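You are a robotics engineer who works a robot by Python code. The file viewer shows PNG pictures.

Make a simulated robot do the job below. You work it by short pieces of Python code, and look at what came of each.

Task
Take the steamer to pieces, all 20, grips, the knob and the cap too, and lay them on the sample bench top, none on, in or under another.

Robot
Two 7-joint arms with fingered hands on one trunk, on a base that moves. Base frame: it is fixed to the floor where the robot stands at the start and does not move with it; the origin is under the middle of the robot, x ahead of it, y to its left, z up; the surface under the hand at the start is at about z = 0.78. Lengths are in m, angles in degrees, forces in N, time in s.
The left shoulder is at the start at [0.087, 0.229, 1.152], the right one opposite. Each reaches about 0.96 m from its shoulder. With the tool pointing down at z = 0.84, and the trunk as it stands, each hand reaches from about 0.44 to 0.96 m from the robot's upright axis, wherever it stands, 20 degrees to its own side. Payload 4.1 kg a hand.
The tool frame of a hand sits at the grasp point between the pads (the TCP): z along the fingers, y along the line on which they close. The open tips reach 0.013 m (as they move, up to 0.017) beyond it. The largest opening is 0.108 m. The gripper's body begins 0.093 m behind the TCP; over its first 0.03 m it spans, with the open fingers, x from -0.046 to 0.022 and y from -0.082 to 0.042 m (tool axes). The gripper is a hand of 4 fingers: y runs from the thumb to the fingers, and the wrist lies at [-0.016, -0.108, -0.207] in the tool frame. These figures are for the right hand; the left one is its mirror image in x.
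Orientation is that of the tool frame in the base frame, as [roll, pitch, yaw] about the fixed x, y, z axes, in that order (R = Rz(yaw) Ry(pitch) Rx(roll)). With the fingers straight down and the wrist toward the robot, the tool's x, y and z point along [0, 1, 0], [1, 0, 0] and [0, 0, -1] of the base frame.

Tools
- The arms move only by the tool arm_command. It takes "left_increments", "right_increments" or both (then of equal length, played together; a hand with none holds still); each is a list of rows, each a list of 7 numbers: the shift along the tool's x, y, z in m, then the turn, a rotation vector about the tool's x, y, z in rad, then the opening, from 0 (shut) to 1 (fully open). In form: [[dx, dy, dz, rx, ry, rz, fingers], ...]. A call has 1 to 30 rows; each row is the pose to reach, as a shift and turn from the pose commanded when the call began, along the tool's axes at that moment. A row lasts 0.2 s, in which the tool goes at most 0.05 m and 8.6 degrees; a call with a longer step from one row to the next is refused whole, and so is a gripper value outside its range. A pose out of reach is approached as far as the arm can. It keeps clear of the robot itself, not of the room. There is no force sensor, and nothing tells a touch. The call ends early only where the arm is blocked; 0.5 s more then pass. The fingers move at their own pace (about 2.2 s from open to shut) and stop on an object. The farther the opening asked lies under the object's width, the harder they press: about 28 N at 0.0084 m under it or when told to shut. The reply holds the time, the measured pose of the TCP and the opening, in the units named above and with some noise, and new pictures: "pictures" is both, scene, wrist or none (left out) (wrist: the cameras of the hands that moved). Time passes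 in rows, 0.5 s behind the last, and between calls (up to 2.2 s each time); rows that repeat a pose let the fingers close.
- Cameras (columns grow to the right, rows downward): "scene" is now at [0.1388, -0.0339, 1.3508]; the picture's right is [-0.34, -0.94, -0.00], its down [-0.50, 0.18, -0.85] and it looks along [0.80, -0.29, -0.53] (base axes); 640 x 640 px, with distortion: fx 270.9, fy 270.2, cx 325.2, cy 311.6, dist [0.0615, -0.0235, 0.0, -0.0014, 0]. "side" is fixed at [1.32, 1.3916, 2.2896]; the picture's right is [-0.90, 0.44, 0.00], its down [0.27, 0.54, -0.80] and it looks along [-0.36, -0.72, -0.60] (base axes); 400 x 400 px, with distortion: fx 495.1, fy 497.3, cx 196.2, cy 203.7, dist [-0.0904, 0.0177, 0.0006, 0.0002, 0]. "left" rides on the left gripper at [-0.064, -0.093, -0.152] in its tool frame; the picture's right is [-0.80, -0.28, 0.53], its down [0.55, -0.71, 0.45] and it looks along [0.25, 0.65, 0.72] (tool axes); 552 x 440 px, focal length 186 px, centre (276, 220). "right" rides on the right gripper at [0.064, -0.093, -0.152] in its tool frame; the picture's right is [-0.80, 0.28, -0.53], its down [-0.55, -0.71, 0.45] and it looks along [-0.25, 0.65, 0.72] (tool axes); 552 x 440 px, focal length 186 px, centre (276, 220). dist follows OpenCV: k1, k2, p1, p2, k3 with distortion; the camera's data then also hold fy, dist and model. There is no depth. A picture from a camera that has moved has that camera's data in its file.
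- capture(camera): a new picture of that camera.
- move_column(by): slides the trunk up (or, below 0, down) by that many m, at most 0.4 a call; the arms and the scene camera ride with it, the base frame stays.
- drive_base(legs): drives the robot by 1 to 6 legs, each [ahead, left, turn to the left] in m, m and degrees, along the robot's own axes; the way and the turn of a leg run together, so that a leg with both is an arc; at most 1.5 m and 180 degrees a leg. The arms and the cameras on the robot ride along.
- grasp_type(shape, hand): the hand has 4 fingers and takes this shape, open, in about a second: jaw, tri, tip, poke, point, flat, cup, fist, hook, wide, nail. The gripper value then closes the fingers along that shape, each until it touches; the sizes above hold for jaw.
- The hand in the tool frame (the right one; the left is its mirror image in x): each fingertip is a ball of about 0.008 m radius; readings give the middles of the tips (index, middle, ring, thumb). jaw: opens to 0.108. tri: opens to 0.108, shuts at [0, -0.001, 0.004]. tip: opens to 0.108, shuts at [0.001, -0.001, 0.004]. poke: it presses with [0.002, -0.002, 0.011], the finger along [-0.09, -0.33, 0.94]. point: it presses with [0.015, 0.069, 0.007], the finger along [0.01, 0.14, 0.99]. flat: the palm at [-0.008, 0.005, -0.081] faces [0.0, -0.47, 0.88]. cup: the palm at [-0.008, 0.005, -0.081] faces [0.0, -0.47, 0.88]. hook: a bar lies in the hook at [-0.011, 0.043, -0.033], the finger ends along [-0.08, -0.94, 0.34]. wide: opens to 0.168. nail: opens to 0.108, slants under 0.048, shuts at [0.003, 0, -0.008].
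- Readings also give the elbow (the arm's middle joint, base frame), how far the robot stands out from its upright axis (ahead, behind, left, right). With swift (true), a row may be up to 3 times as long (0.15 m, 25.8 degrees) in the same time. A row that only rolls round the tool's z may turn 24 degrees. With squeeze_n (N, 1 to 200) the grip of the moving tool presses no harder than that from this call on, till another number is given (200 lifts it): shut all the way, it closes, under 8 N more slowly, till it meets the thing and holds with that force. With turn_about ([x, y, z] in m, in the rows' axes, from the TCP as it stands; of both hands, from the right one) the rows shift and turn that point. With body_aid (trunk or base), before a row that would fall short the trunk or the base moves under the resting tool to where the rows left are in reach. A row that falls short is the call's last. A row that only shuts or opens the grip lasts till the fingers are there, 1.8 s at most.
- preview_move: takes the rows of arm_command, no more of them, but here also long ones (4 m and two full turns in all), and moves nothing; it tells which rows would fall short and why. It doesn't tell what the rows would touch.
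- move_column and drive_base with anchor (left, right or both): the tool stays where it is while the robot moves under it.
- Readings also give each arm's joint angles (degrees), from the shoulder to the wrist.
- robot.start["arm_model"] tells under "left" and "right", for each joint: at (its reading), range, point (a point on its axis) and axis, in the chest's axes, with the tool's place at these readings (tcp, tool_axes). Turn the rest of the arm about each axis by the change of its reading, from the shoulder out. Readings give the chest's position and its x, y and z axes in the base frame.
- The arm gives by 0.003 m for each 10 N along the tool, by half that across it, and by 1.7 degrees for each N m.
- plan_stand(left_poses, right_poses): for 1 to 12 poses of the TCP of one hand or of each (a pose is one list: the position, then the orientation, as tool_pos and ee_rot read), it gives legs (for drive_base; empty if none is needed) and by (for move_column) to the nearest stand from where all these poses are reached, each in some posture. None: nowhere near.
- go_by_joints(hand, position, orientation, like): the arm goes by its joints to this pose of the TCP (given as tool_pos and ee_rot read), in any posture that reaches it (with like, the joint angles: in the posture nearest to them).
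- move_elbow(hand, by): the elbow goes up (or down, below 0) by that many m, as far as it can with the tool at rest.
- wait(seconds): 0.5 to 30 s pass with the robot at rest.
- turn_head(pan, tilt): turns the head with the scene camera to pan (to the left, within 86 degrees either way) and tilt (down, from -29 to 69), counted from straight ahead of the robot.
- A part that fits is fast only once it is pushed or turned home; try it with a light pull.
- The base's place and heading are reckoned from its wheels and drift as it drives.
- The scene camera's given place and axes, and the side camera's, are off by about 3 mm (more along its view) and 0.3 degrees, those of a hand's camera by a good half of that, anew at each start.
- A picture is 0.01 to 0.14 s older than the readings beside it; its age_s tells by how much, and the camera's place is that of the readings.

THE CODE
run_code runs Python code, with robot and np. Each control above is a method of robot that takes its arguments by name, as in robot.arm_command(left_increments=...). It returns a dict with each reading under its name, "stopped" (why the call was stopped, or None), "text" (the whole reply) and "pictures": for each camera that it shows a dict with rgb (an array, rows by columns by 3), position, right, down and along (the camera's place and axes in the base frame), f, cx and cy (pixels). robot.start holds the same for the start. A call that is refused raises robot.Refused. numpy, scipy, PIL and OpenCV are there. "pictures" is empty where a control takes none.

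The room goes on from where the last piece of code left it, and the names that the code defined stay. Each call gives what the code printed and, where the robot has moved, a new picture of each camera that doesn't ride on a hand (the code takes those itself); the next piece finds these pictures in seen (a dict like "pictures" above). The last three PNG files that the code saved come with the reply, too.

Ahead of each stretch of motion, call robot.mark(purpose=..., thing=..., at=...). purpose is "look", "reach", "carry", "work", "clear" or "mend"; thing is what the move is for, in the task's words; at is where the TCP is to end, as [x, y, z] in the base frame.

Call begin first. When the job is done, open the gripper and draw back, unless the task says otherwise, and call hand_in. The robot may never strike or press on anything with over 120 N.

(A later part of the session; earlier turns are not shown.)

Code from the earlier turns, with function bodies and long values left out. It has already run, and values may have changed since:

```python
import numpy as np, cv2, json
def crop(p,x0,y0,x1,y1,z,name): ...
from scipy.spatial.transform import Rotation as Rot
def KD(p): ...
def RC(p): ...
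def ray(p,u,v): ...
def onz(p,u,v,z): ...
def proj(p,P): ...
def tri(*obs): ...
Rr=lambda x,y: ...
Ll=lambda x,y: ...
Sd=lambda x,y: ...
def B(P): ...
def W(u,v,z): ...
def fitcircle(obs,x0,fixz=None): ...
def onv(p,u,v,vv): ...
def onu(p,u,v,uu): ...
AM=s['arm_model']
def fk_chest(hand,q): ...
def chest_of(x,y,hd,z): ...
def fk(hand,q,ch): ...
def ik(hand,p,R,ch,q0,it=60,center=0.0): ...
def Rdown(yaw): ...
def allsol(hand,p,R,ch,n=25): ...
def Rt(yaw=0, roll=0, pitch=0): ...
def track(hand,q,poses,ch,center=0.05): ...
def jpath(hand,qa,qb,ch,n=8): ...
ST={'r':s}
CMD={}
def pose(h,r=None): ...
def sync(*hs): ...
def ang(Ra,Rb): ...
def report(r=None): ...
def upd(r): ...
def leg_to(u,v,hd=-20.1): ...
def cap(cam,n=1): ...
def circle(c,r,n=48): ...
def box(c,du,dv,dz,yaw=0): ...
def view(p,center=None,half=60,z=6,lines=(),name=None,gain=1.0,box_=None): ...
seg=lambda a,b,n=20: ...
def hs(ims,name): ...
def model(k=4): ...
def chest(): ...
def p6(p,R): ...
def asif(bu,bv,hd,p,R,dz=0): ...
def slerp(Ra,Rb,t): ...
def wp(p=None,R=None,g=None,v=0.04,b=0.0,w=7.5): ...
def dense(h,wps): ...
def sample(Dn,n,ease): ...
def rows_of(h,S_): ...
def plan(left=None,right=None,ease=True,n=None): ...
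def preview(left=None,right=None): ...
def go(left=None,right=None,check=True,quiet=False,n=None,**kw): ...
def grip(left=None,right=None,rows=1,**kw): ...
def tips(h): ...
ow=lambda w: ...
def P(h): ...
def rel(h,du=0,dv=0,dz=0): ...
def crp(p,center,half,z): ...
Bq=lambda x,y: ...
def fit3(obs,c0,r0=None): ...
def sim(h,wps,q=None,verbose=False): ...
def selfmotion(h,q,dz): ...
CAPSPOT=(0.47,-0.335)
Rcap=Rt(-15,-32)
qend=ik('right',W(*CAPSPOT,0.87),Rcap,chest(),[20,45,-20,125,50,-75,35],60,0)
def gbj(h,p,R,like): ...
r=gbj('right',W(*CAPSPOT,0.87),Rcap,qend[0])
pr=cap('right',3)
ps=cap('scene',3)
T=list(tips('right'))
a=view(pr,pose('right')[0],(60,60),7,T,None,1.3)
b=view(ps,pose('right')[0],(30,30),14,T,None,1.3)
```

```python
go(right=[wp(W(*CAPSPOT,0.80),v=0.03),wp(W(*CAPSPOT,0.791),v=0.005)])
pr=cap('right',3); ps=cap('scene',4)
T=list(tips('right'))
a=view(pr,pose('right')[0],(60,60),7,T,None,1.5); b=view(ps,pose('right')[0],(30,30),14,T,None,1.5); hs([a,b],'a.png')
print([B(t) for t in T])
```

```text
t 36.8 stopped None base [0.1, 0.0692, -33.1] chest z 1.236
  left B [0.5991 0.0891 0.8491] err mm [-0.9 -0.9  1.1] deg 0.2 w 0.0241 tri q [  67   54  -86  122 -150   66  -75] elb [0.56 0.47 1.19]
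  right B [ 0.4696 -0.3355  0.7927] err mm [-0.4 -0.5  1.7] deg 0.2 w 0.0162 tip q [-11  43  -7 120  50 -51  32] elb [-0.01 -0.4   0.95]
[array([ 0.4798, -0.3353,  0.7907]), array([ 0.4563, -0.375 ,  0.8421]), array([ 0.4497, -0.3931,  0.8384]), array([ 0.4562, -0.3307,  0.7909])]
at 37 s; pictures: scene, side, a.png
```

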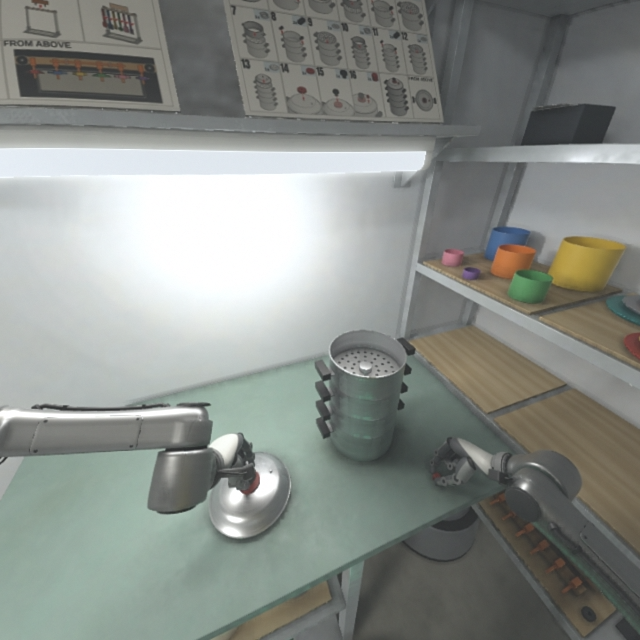

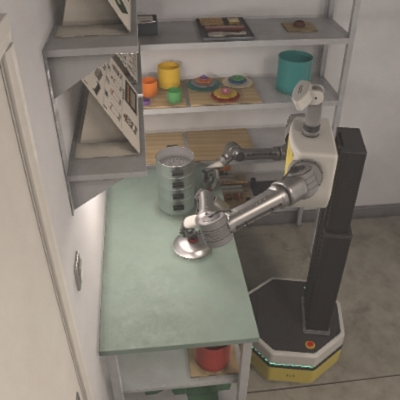

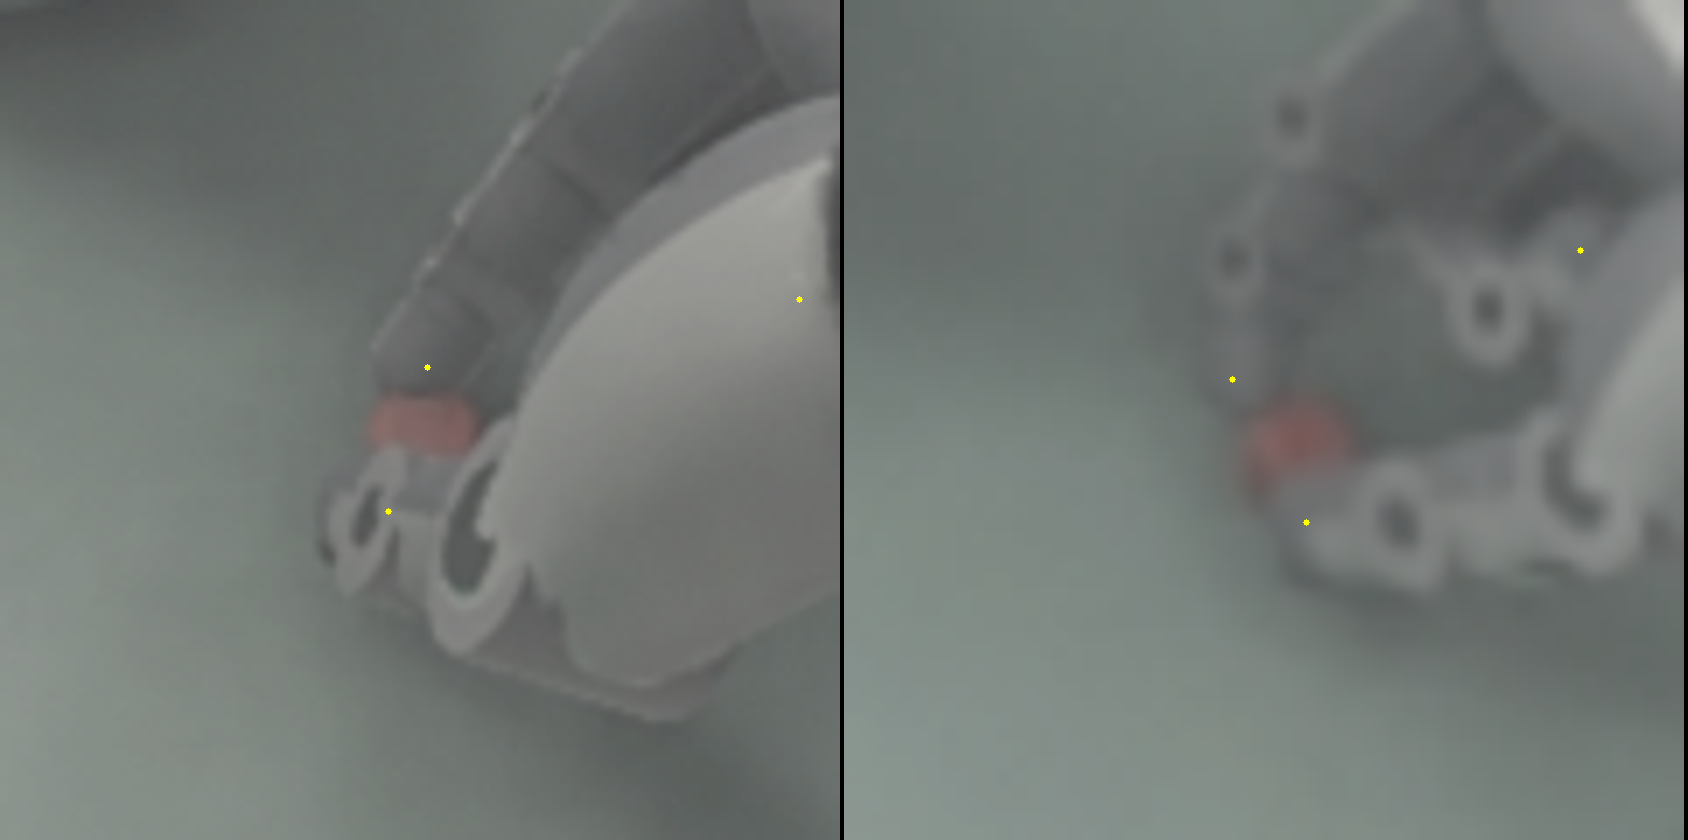

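```python
robot.mark(purpose='clear',thing='the cap',at=W(0.465,-0.34,0.84).tolist())
grip(right=ow(0.036))
robot.mark(purpose='reach',thing='the lid, to hold it down',at=W(0.597,0.046,0.826).tolist())
Rw=[wp(rel('right',0,-0.005,0.06),b=0.03,v=0.025),wp(W(0.47,-0.10,0.875),Rt(5,-30),b=0.08),wp(W(0.592,0.03,0.865),Rt(5,-32),b=0.02,v=0.035),wp(W(0.597,0.044,0.836),v=0.015)]
print(sim('right',Rw))
go(right=Rw)
pl=cap('left',2); pr=cap('right',2); ps=cap('scene',3)
T=list(tips('right'))+list(tips('left'))
a=view(pl,W(0.597,0.07,0.83),(80,80),5,T,None,1.3); b=view(pr,W(0.597,0.07,0.83),(80,80),5,T,None,1.3); c=view(ps,W(*CAPSPOT,0.79),(20,20),10,[],None,1.3); hs([a,b,c],'a.png')
```

```text
t 38.5 stopped None base [0.1001, 0.0692, -33.1] chest z 1.2359
  left B [0.5991 0.0891 0.8491] err mm [-0.9 -0.9  1.1] deg 0.2 w 0.0241 tri q [  67   54  -86  122 -150   66  -75] elb [0.56 0.47 1.19]
  right B [ 0.4699 -0.3347  0.7936] err mm [-0.1  0.3  2.6] deg 0.2 w 0.0401 tip q [-11  43  -7 120  50 -51  32] elb [-0.01 -0.4   0.95]
(array([ 18.3566,  12.8061, -41.9048, 112.9664,  22.3653, -68.024 ,  48.336 ]), np.float64(0.00010547410976792895), array([-0.412, -0.429]), array([ 0.22, -0.24,  0.89]))
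t 42.9 stopped None base [0.1001, 0.0692, -33.1] chest z 1.2358
  left B [0.5984 0.09   0.8503] err mm [-1.6  0.   2.3] deg 0.2 w 0.0241 tri q [  67   54  -86  122 -150   66  -75] elb [0.56 0.47 1.19]
  right B [0.5974 0.0441 0.8358] err mm [ 0.4  0.1 -0.2] deg 0.3 w 0.0377 tip q [ 18  13 -42 114  22 -69  48] elb [ 0.22 -0.24  0.88]
at 43 s; pictures: scene, side
```

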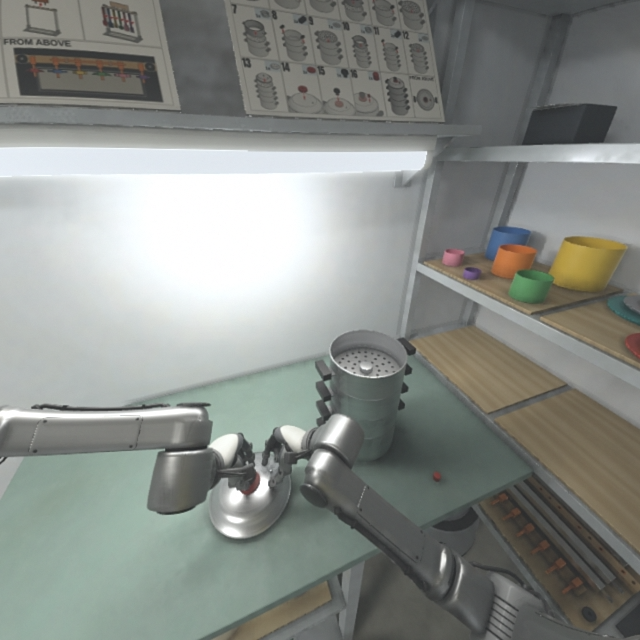

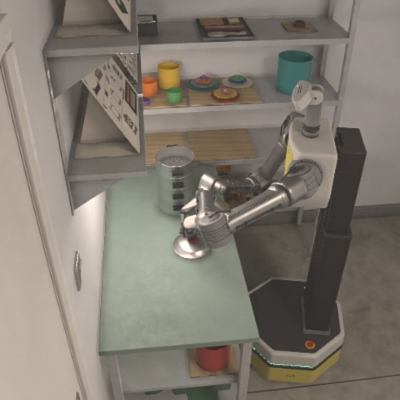

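View /workdir/runs/start0/a.png

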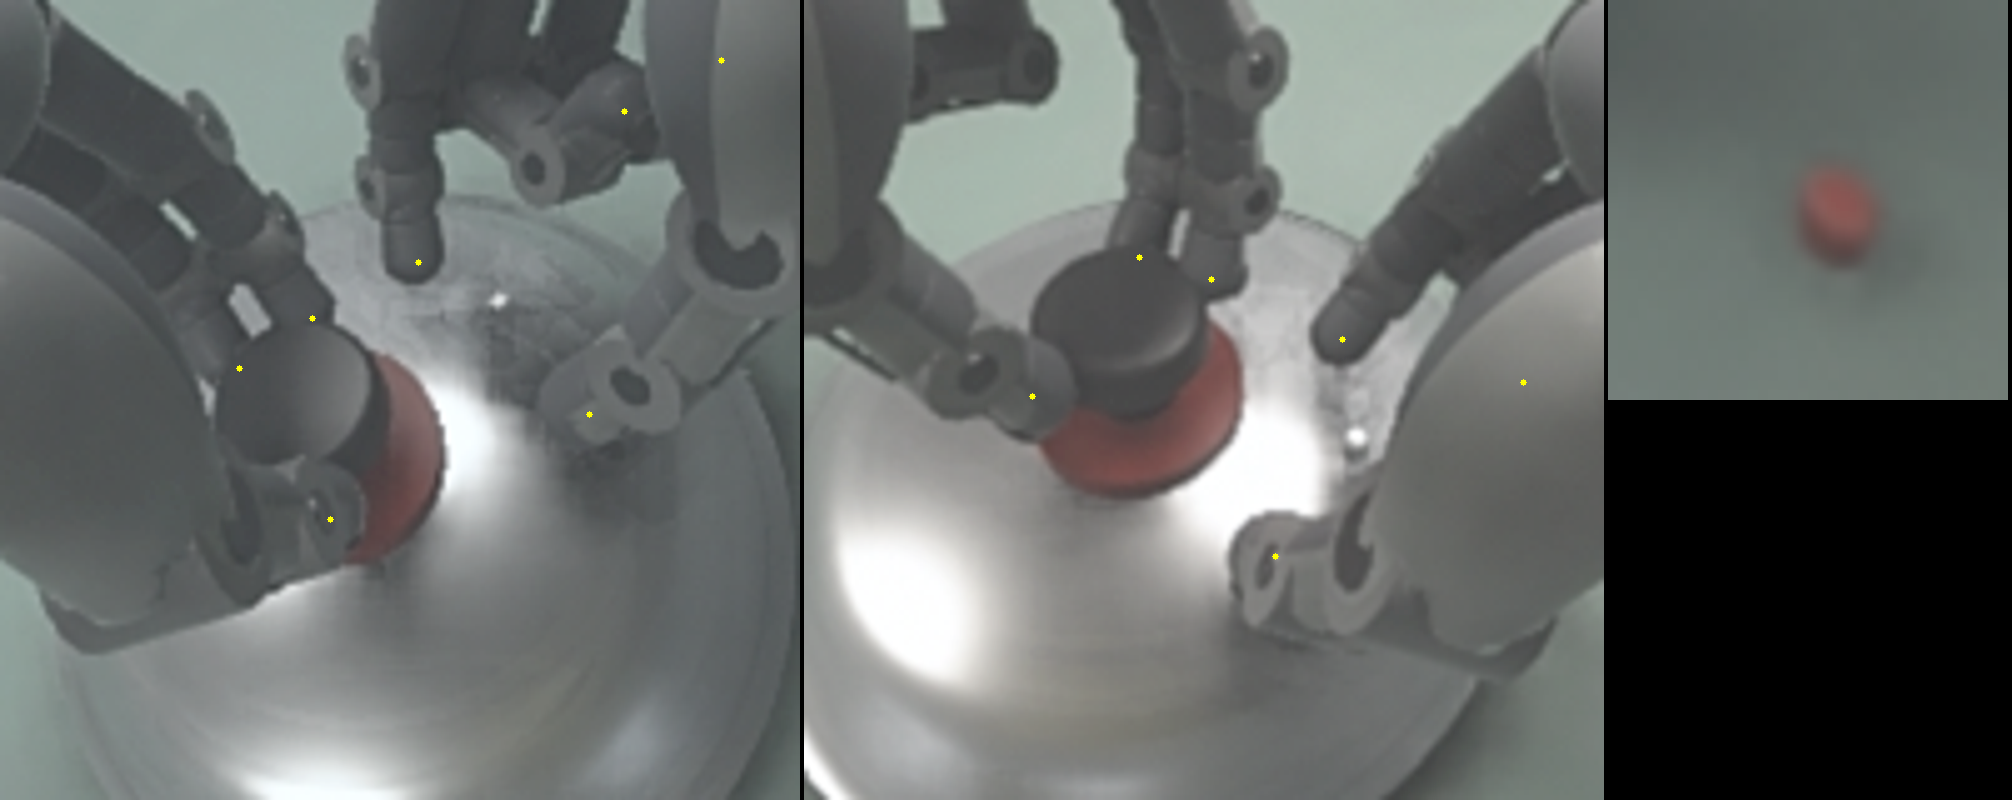

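```python
robot.mark(purpose='work',thing='hold the lid down and pull the knob off',at=rel('left',dz=0.025).tolist())
go(right=[wp(W(0.597,0.046,0.822),v=0.006)])
go([wp(rel('left',dz=0.006),v=0.003)])
pl=cap('left',2); pr=cap('right',2)
a=view(pl,W(0.597,0.07,0.83),(80,80),5,[],None,1.3); b=view(pr,W(0.597,0.07,0.83),(80,80),5,[],None,1.3); hs([a,b],'k1.png')
```

```text
t 44.2 stopped None base [0.1, 0.0692, -33.1] chest z 1.2355
  left B [0.5984 0.0901 0.8503] err mm [-1.6  0.1  2.3] deg 0.2 w 0.0241 tri q [  67   54  -86  122 -150   66  -75] elb [0.56 0.47 1.19]
  right B [0.5974 0.0445 0.8293] err mm [ 0.4 -1.5  7.3] deg 0.5 w 0.0389 tip q [ 18  12 -42 112  22 -68  48] elb [ 0.22 -0.24  0.89]
t 45.1 stopped None base [0.1001, 0.0692, -33.1] chest z 1.2355
  left B [0.5992 0.0903 0.8507] err mm [-0.8  0.3 -3.3] deg 0.2 w 0.024 tri q [  67   55  -86  122 -149   66  -75] elb [0.55 0.46 1.19]
  right B [0.5977 0.0452 0.8306] err mm [ 0.7 -0.8  8.6] deg 0.8 w 0.0372 tip q [ 18  12 -42 113  22 -68  48] elb [ 0.22 -0.24  0.88]
at 45 s; pictures: scene, side, k1.png
```

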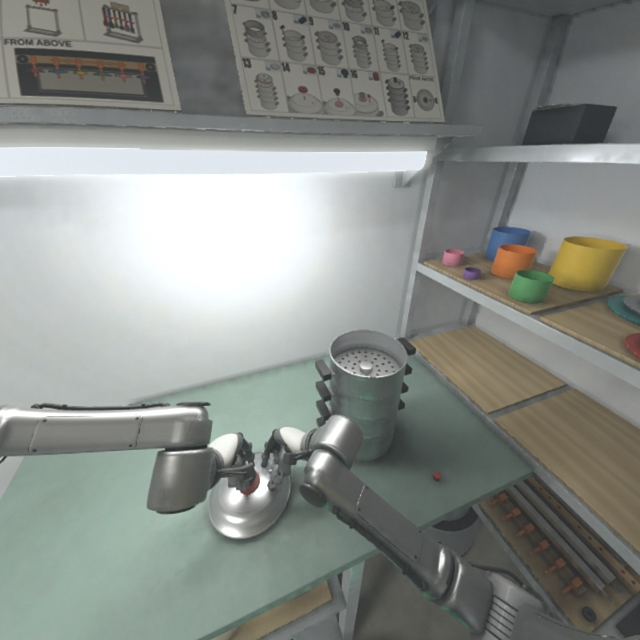

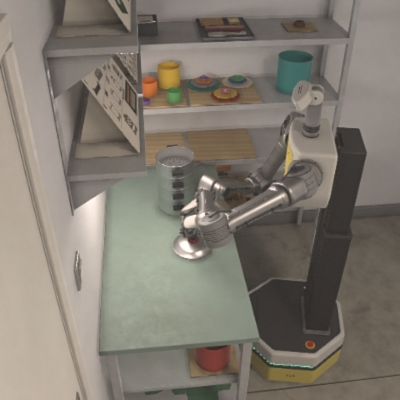

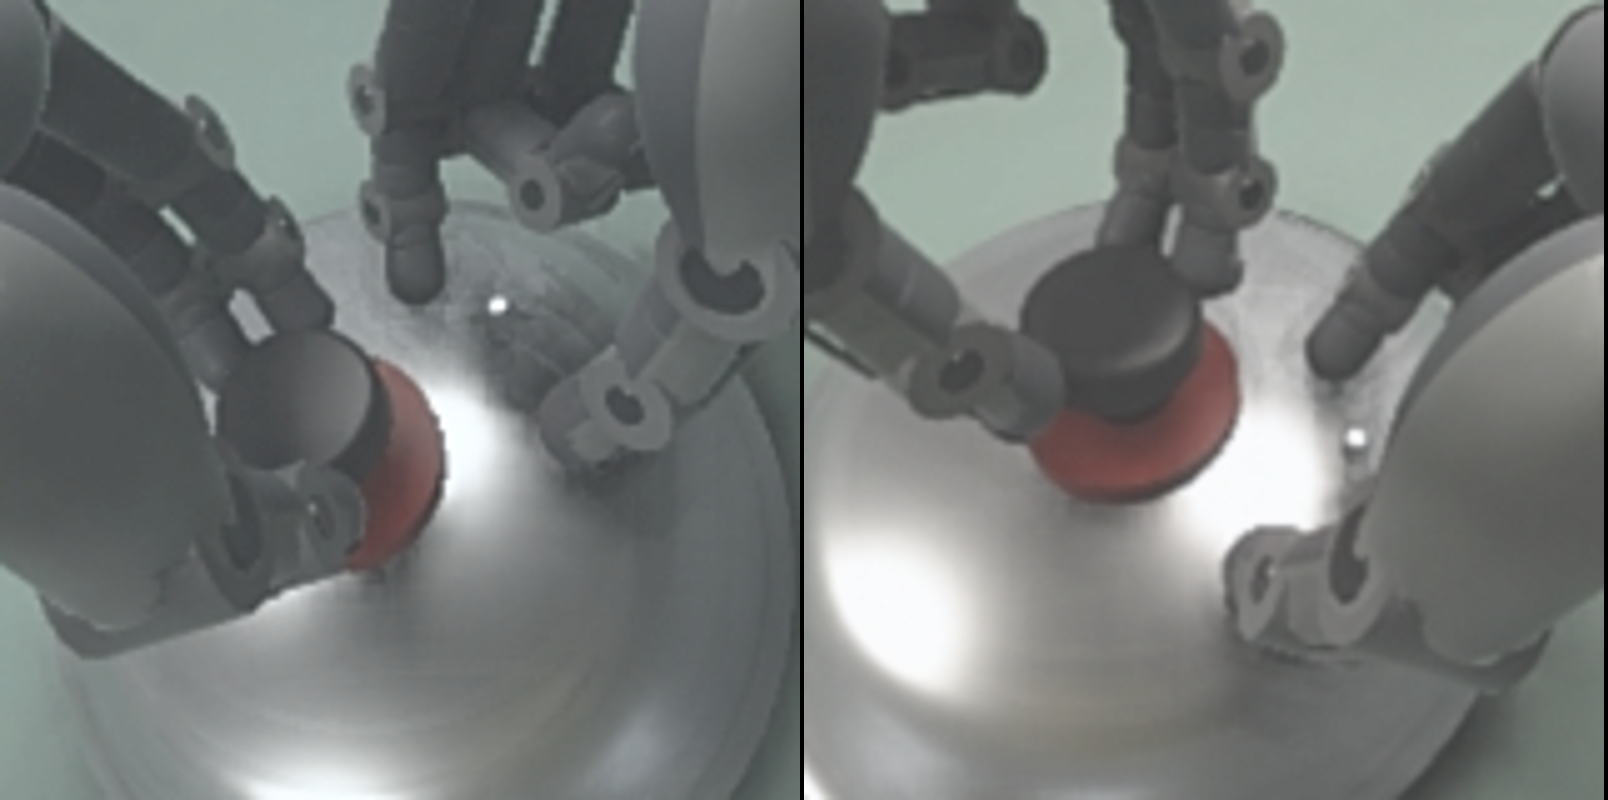

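```python
go([wp(rel('left',dz=0.005),v=0.0025)])
pl=cap('left',2); pr=cap('right',2)
a=view(pl,W(0.597,0.07,0.83),(80,80),5,[],None,1.3); b=view(pr,W(0.597,0.07,0.83),(80,80),5,[],None,1.3); hs([a,b],'k2.png')
```

```text
t 46.0 stopped None base [0.1001, 0.0692, -33.1] chest z 1.2356
  left B [0.5999 0.0893 0.8566] err mm [-0.1 -0.7 -2.4] deg 0.2 w 0.0239 tri q [  67   55  -85  123 -149   67  -75] elb [0.56 0.46 1.19]
  right B [0.5978 0.0461 0.8324] err mm [ 0.8  0.1 10.4] deg 0.6 w 0.0373 tip q [ 18  12 -42 113  22 -68  48] elb [ 0.22 -0.24  0.88]
at 46 s; pictures: scene, side, k2.png
```

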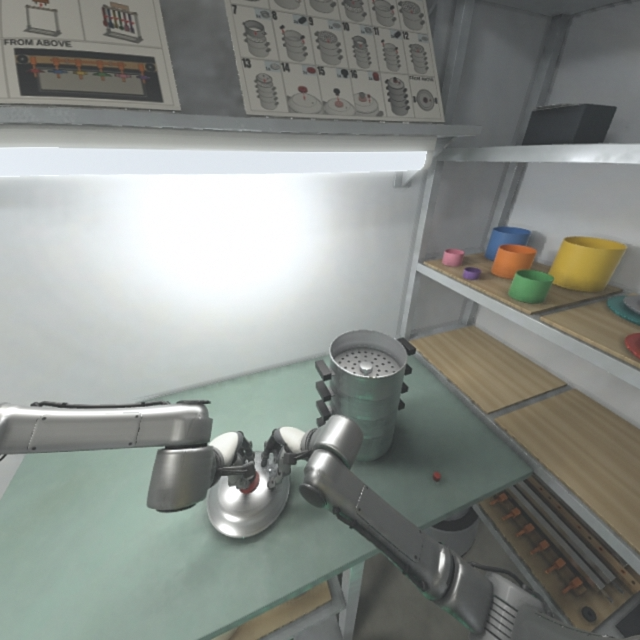

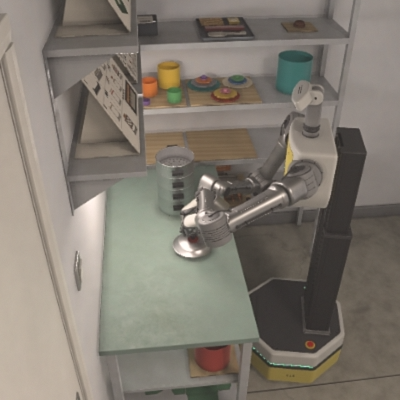

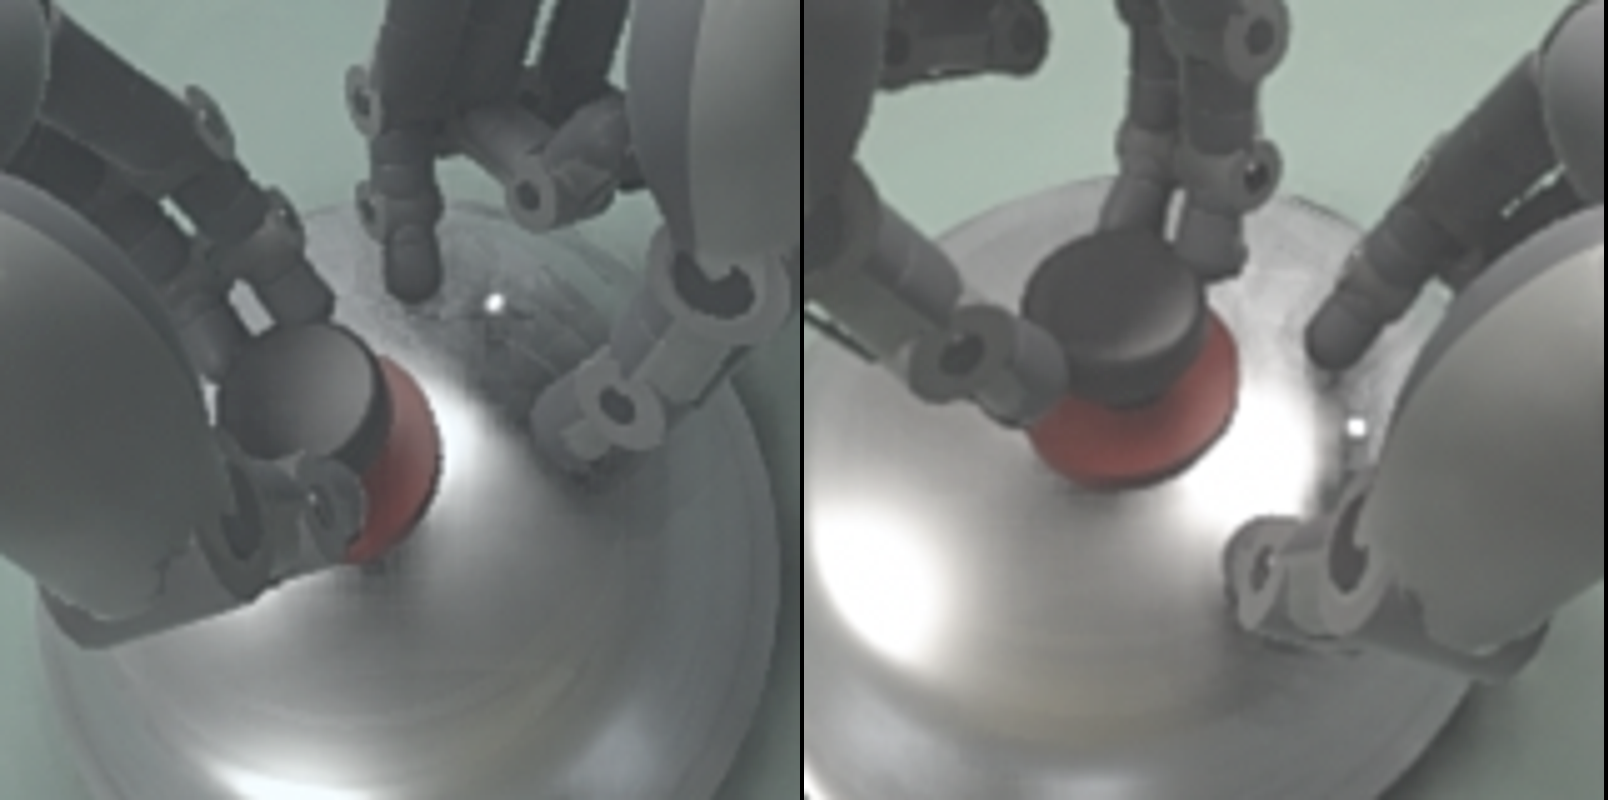

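```python
robot.mark(purpose='mend',thing='hold the lid nearer its middle',at=W(0.597,0.068,0.824).tolist())
go([wp(W(0.60,0.09,0.850),v=0.004)],quiet=True)
Rw=[wp(W(0.597,0.046,0.838),v=0.01,b=0.004),wp(W(0.597,0.055,0.839),Rt(-3,-42),ow(0.076)),wp(W(0.597,0.068,0.838),v=0.01)]
go(right=Rw)
pl=cap('left',2); pr=cap('right',2)
print([B(t) for t in tips('right')],[B(t) for t in tips('left')])
a=view(pl,W(0.597,0.07,0.83),(100,100),4,[],None,1.3); b=view(pr,W(0.597,0.07,0.83),(100,100),4,[],None,1.3); hs([a,b],'k3.png')
```

```text
t 49.4 stopped None base [0.1001, 0.0692, -33.1] chest z 1.2363
  left B [0.6007 0.09   0.8501] err mm [0.7 0.  0.1] deg 0.1 w 0.0239 tri q [  67   54  -86  122 -149   66  -75] elb [0.56 0.47 1.19]
  right B [0.5969 0.0687 0.8389] err mm [-0.1  0.7  0.9] deg 0.2 w 0.0763 tip q [ 16  14 -46 113  17 -59  62] elb [ 0.2  -0.24  0.88]
[array([0.642 , 0.0684, 0.8356]), array([0.5914, 0.028 , 0.8699]), array([0.5859, 0.0099, 0.8652]), array([0.5518, 0.0693, 0.8332])] [array([0.6175, 0.0764, 0.8479]), array([0.6204, 0.0958, 0.8433]), array([0.6036, 0.1316, 0.9131]), array([0.5783, 0.0941, 0.8485])]
at 49 s; pictures: scene, side, k3.png
```

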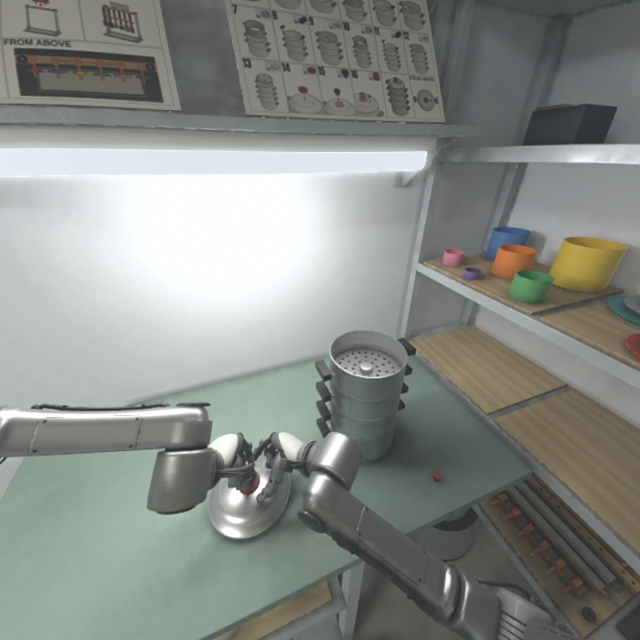

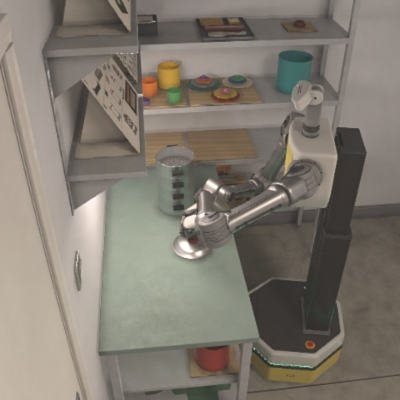

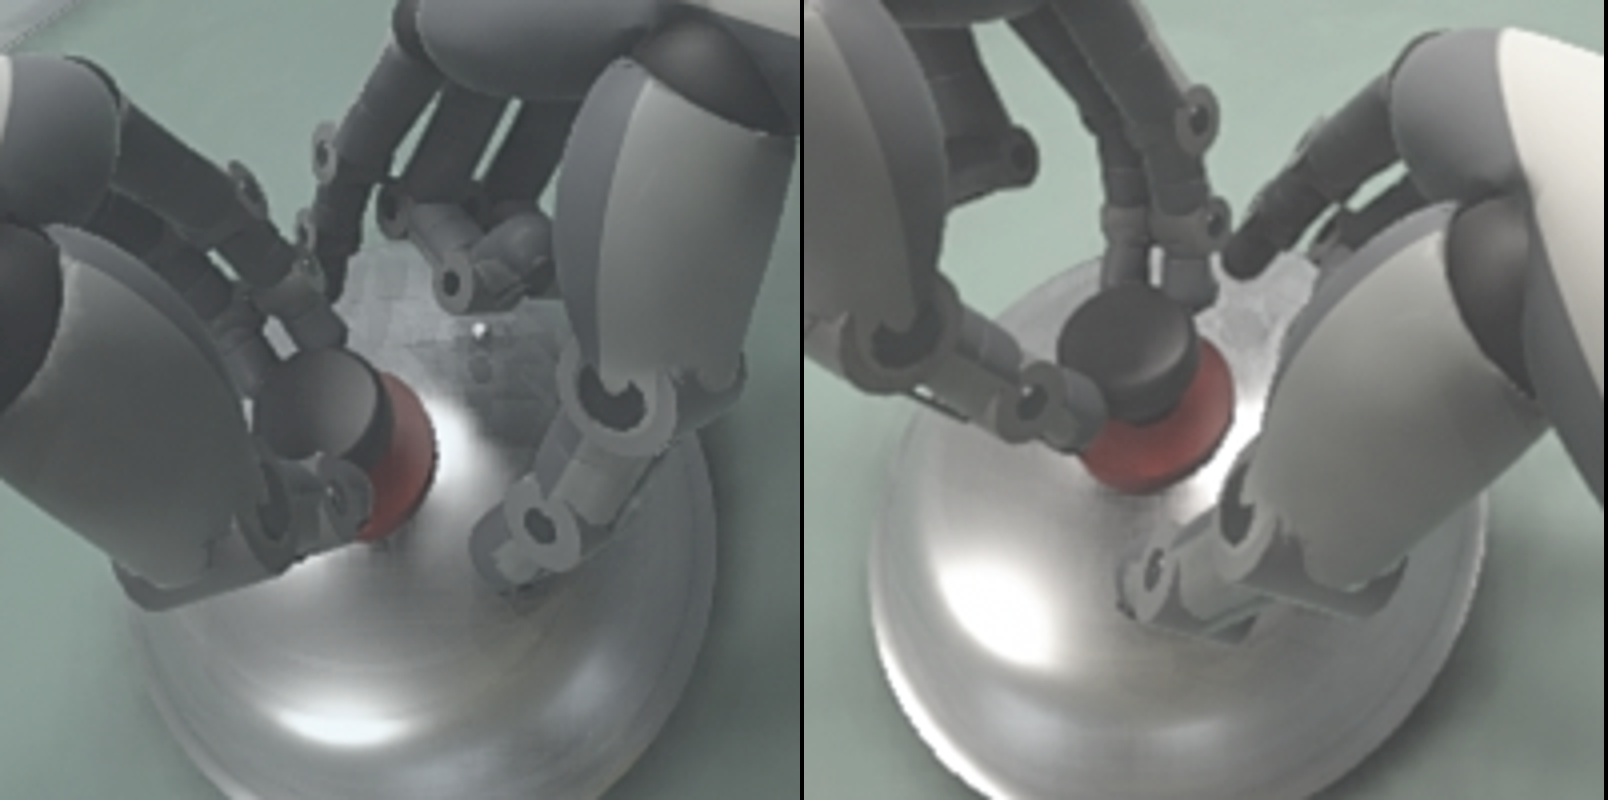

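```python
robot.mark(purpose='work',thing='hold the lid down and pull the knob off',at=rel('left',dz=0.025).tolist())
go(right=[wp(W(0.597,0.070,0.823),v=0.006)])
go([wp(rel('left',dz=0.009),v=0.003)])
pl=cap('left',2); pr=cap('right',2)
a=view(pl,W(0.597,0.07,0.83),(100,100),4,[],None,1.3); b=view(pr,W(0.597,0.07,0.83),(100,100),4,[],None,1.3); hs([a,b],'k4.png')
```

```text
t 50.7 stopped None base [0.1001, 0.0692, -33.1] chest z 1.2373
  left B [0.6004 0.0901 0.85  ] err mm [0.4 0.1 0. ] deg 0.1 w 0.0239 tri q [  67   54  -86  122 -150   66  -75] elb [0.56 0.47 1.19]
  right B [0.5988 0.069  0.8308] err mm [ 1.8 -1.   7.8] deg 1.1 w 0.076 tip q [ 16  13 -46 112  18 -58  62] elb [ 0.2  -0.24  0.88]
t 52.0 stopped None base [0.1, 0.0692, -33.1] chest z 1.2367
  left B [0.5998 0.09   0.854 ] err mm [-0.2  0.  -5. ] deg 0.2 w 0.0238 tri q [  67   55  -85  123 -149   67  -75] elb [0.56 0.47 1.19]
  right B [0.5988 0.0705 0.8325] err mm [1.8 0.5 9.5] deg 0.8 w 0.077 tip q [ 16  13 -46 112  18 -58  62] elb [ 0.2  -0.24  0.88]
at 52 s; pictures: scene, side, k4.png
```

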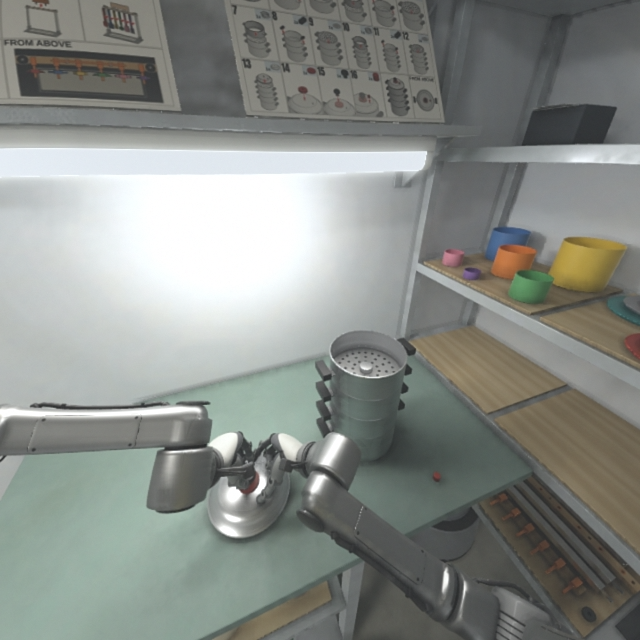

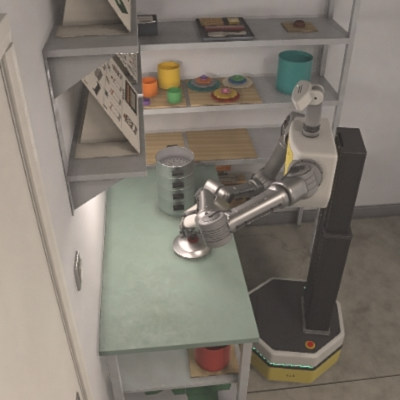

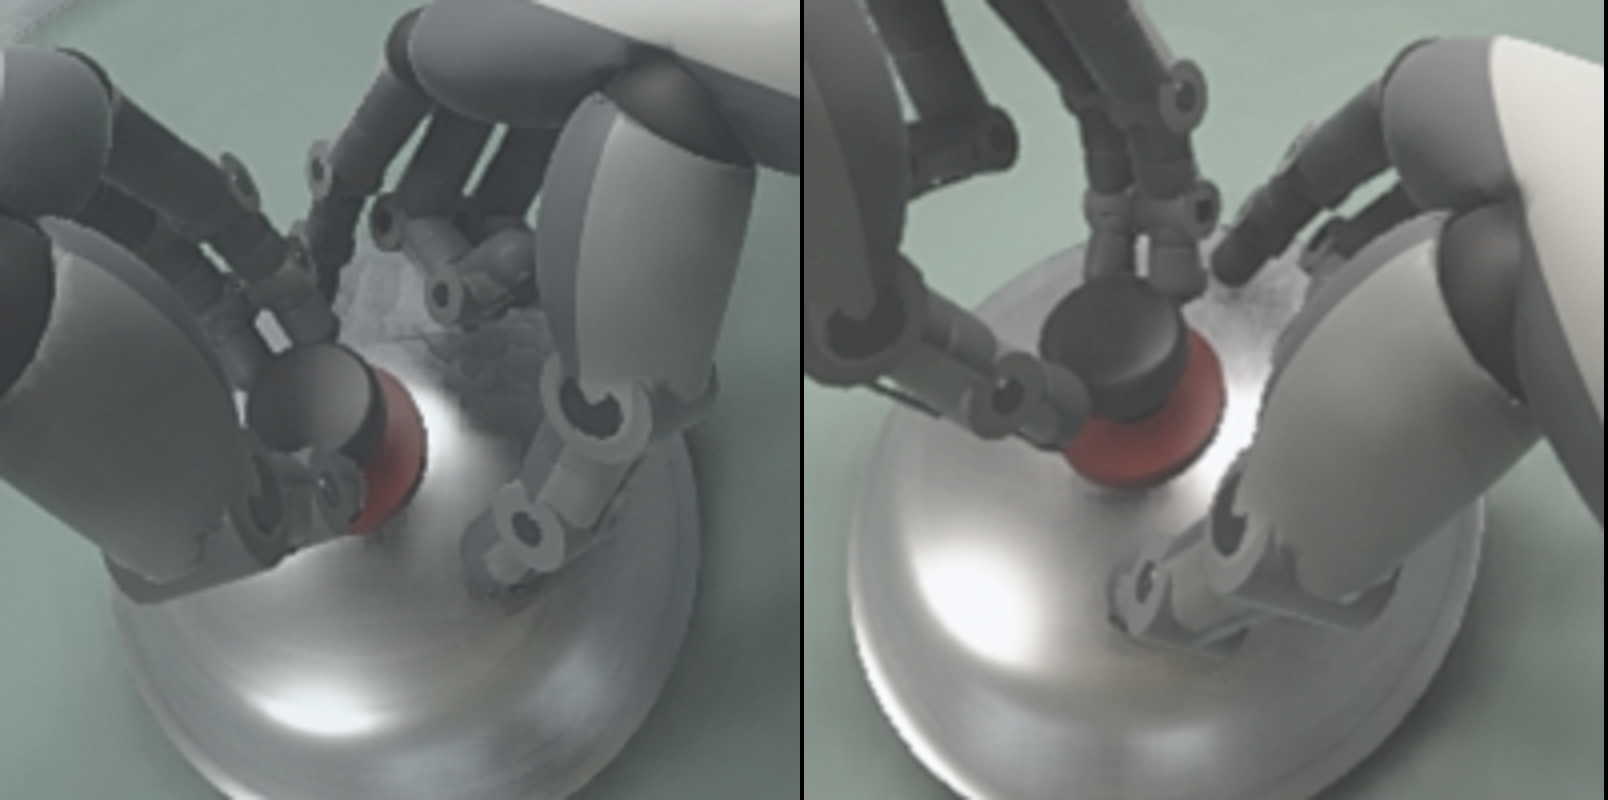

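```python
go([wp(rel('left',dz=0.004),v=0.0015)],[wp(rel('right',dz=-0.003),v=0.003)])
pl=cap('left',2); pr=cap('right',2)
a=view(pl,W(0.597,0.07,0.83),(100,100),4,[],None,1.3); b=view(pr,W(0.597,0.07,0.83),(100,100),4,[],None,1.3); hs([a,b],'k5.png')
print([B(t) for t in tips('right')],[B(t) for t in tips('left')])
```

```text
t 53.3 stopped None base [0.1001, 0.0692, -33.1] chest z 1.2367
  left B [0.5997 0.0891 0.8575] err mm [-0.3 -0.9 -5.5] deg 0.2 w 0.0224 tri q [  67   55  -85  123 -149   67  -75] elb [0.56 0.47 1.19]
  right B [0.5982 0.0704 0.8329] err mm [ 1.2  0.4 12.9] deg 0.9 w 0.0671 tip q [ 16  13 -46 112  18 -58  62] elb [ 0.2  -0.24  0.88]
[array([0.6344, 0.0733, 0.8303]), array([0.5922, 0.0239, 0.8692]), array([0.5884, 0.0057, 0.8646]), array([0.5529, 0.0705, 0.8292])] [array([0.6173, 0.0762, 0.8554]), array([0.6191, 0.0962, 0.8508]), array([0.6025, 0.1308, 0.9205]), array([0.577 , 0.0936, 0.8546])]
at 53 s; pictures: scene, side, k5.png
```

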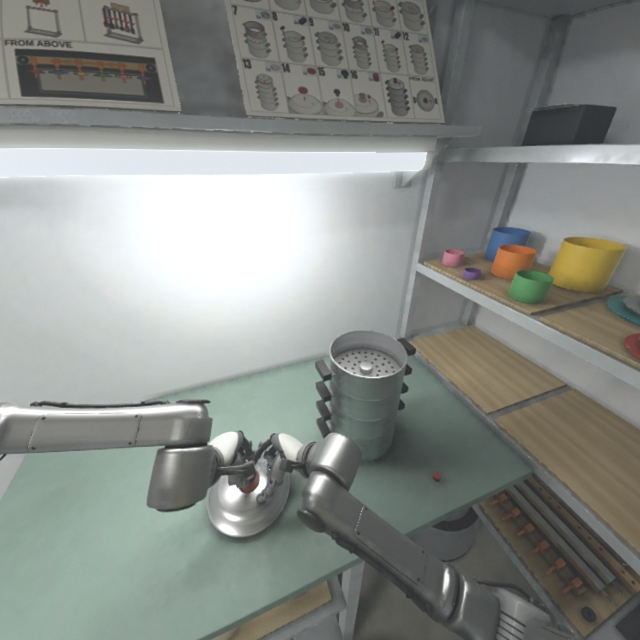

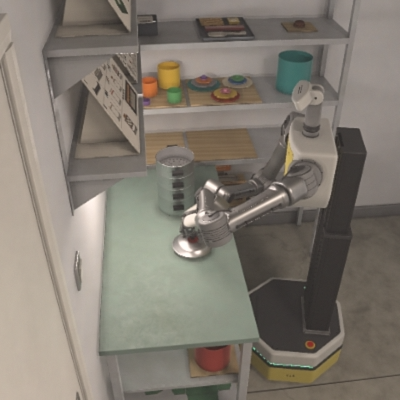

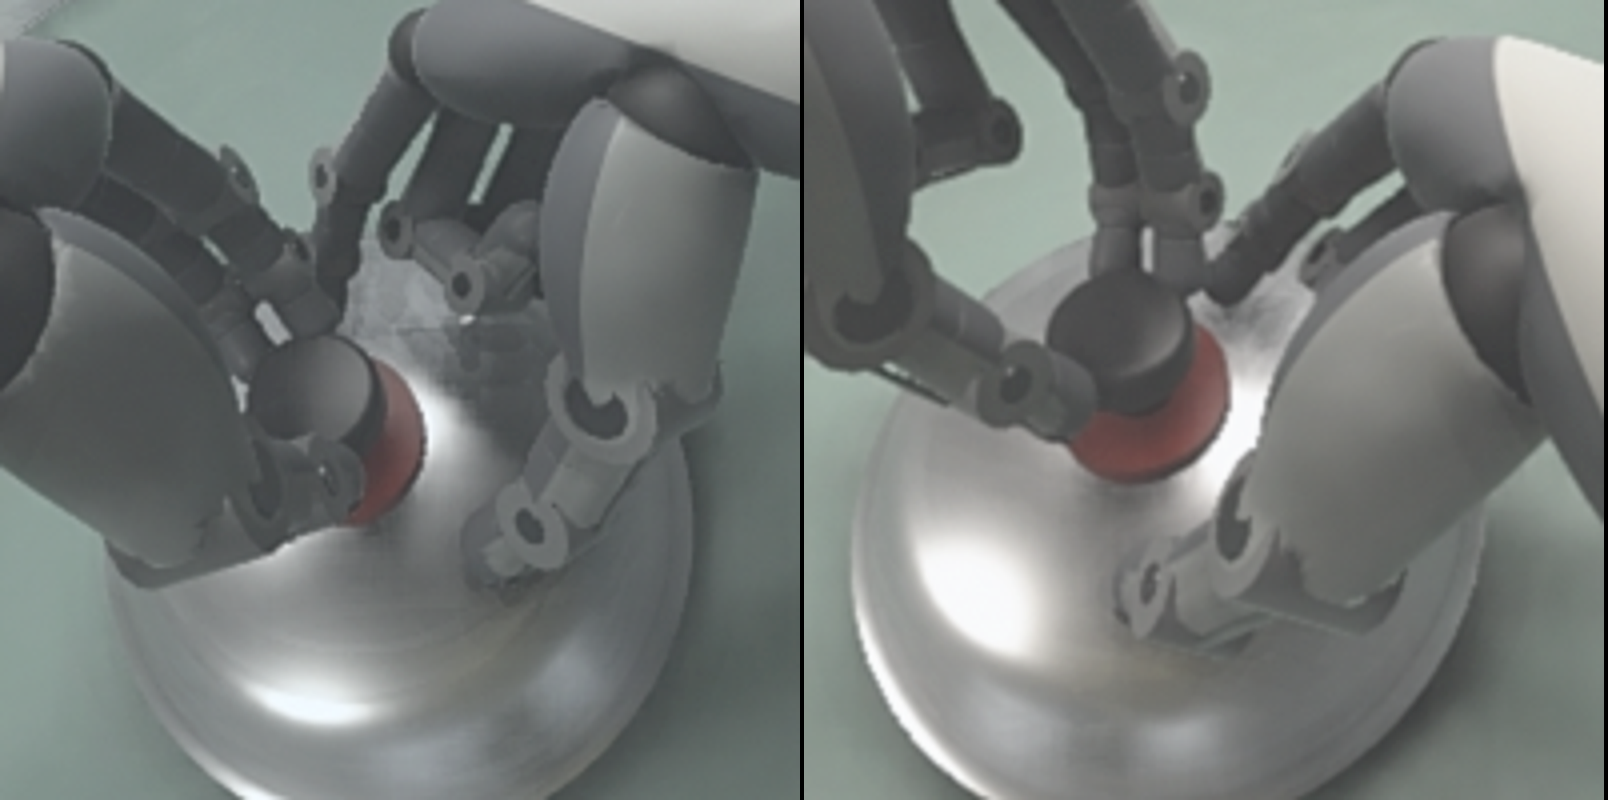

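```python
robot.mark(purpose='work',thing='try turning the knob',at=W(0.60,0.09,0.851).tolist())
go([wp(W(0.60,0.09,0.851),v=0.005)],[wp(W(0.597,0.070,0.825),v=0.003)])
def rv_err(h): return np.degrees(B(Rot.from_matrix(pose(h)[1]@CMD[h][1].T).as_rotvec())).round(2)
print(rv_err('left'),ST['r']['left_fingertips'])
p1=cap('left',6); r1=cap('right',6)
KC=W(0.5985,0.0885,0.85)
def about(h,c,deg,dz=0):
    T=Rot.from_euler('z',deg,degrees=True).as_matrix(); return c+T@(CMD[h][0]-c)+[0,0,dz],T@CMD[h][1]
go([wp(*about('left',KC,14),w=4)])
print(rv_err('left'),rv_err('right'),ST['r']['left_fingertips'])
p2=cap('left',6); r2=cap('right',6)
ims=[view(p,W(0.597,0.075,0.84),(60,60),4,[],None,1.8) for p in (p1,p2,r1,r2)]; hs(ims,'k6.png')
```

```text
t 54.6 stopped None base [0.1001, 0.0692, -33.1] chest z 1.2376
  left B [0.6022 0.0892 0.8532] err mm [ 2.2 -0.8  2.2] deg 0.4 w 0.0226 tri q [  67   55  -85  122 -149   66  -76] elb [0.55 0.47 1.19]
  right B [0.5978 0.0701 0.8316] err mm [0.8 0.1 6.6] deg 1.2 w 0.0735 tip q [ 16  13 -46 112  18 -58  62] elb [ 0.2  -0.24  0.88]
[-0.25 -0.25 -0.24] [[-0.009, 0.0196, 0.0041], [0.0115, 0.0179, 0.0044], [0.0274, -0.0043, -0.0703], [0.001, -0.0223, 0.0014]]
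t 56.1 stopped None base [0.1001, 0.0692, -33.1] chest z 1.2376
  left B [0.6011 0.0897 0.8541] err mm [ 1.5 -0.6  3.1] deg 0.6 w 0.0227 tri q [  65   50  -82  123 -150   80  -64] elb [0.56 0.45 1.17]
  right B [0.5982 0.0702 0.8314] err mm [1.2 0.2 6.4] deg 1.2 w 0.0758 tip q [ 16  13 -46 112  18 -58  62] elb [ 0.2  -0.24  0.88]
[-0.49 -0.23 -0.16] [0.37 1.09 0.21] [[-0.0094, 0.0201, 0.004], [0.0115, 0.0179, 0.0044], [0.0274, -0.0043, -0.0703], [0.001, -0.0223, 0.0014]]
at 56 s; pictures: scene, side, k6.png
```

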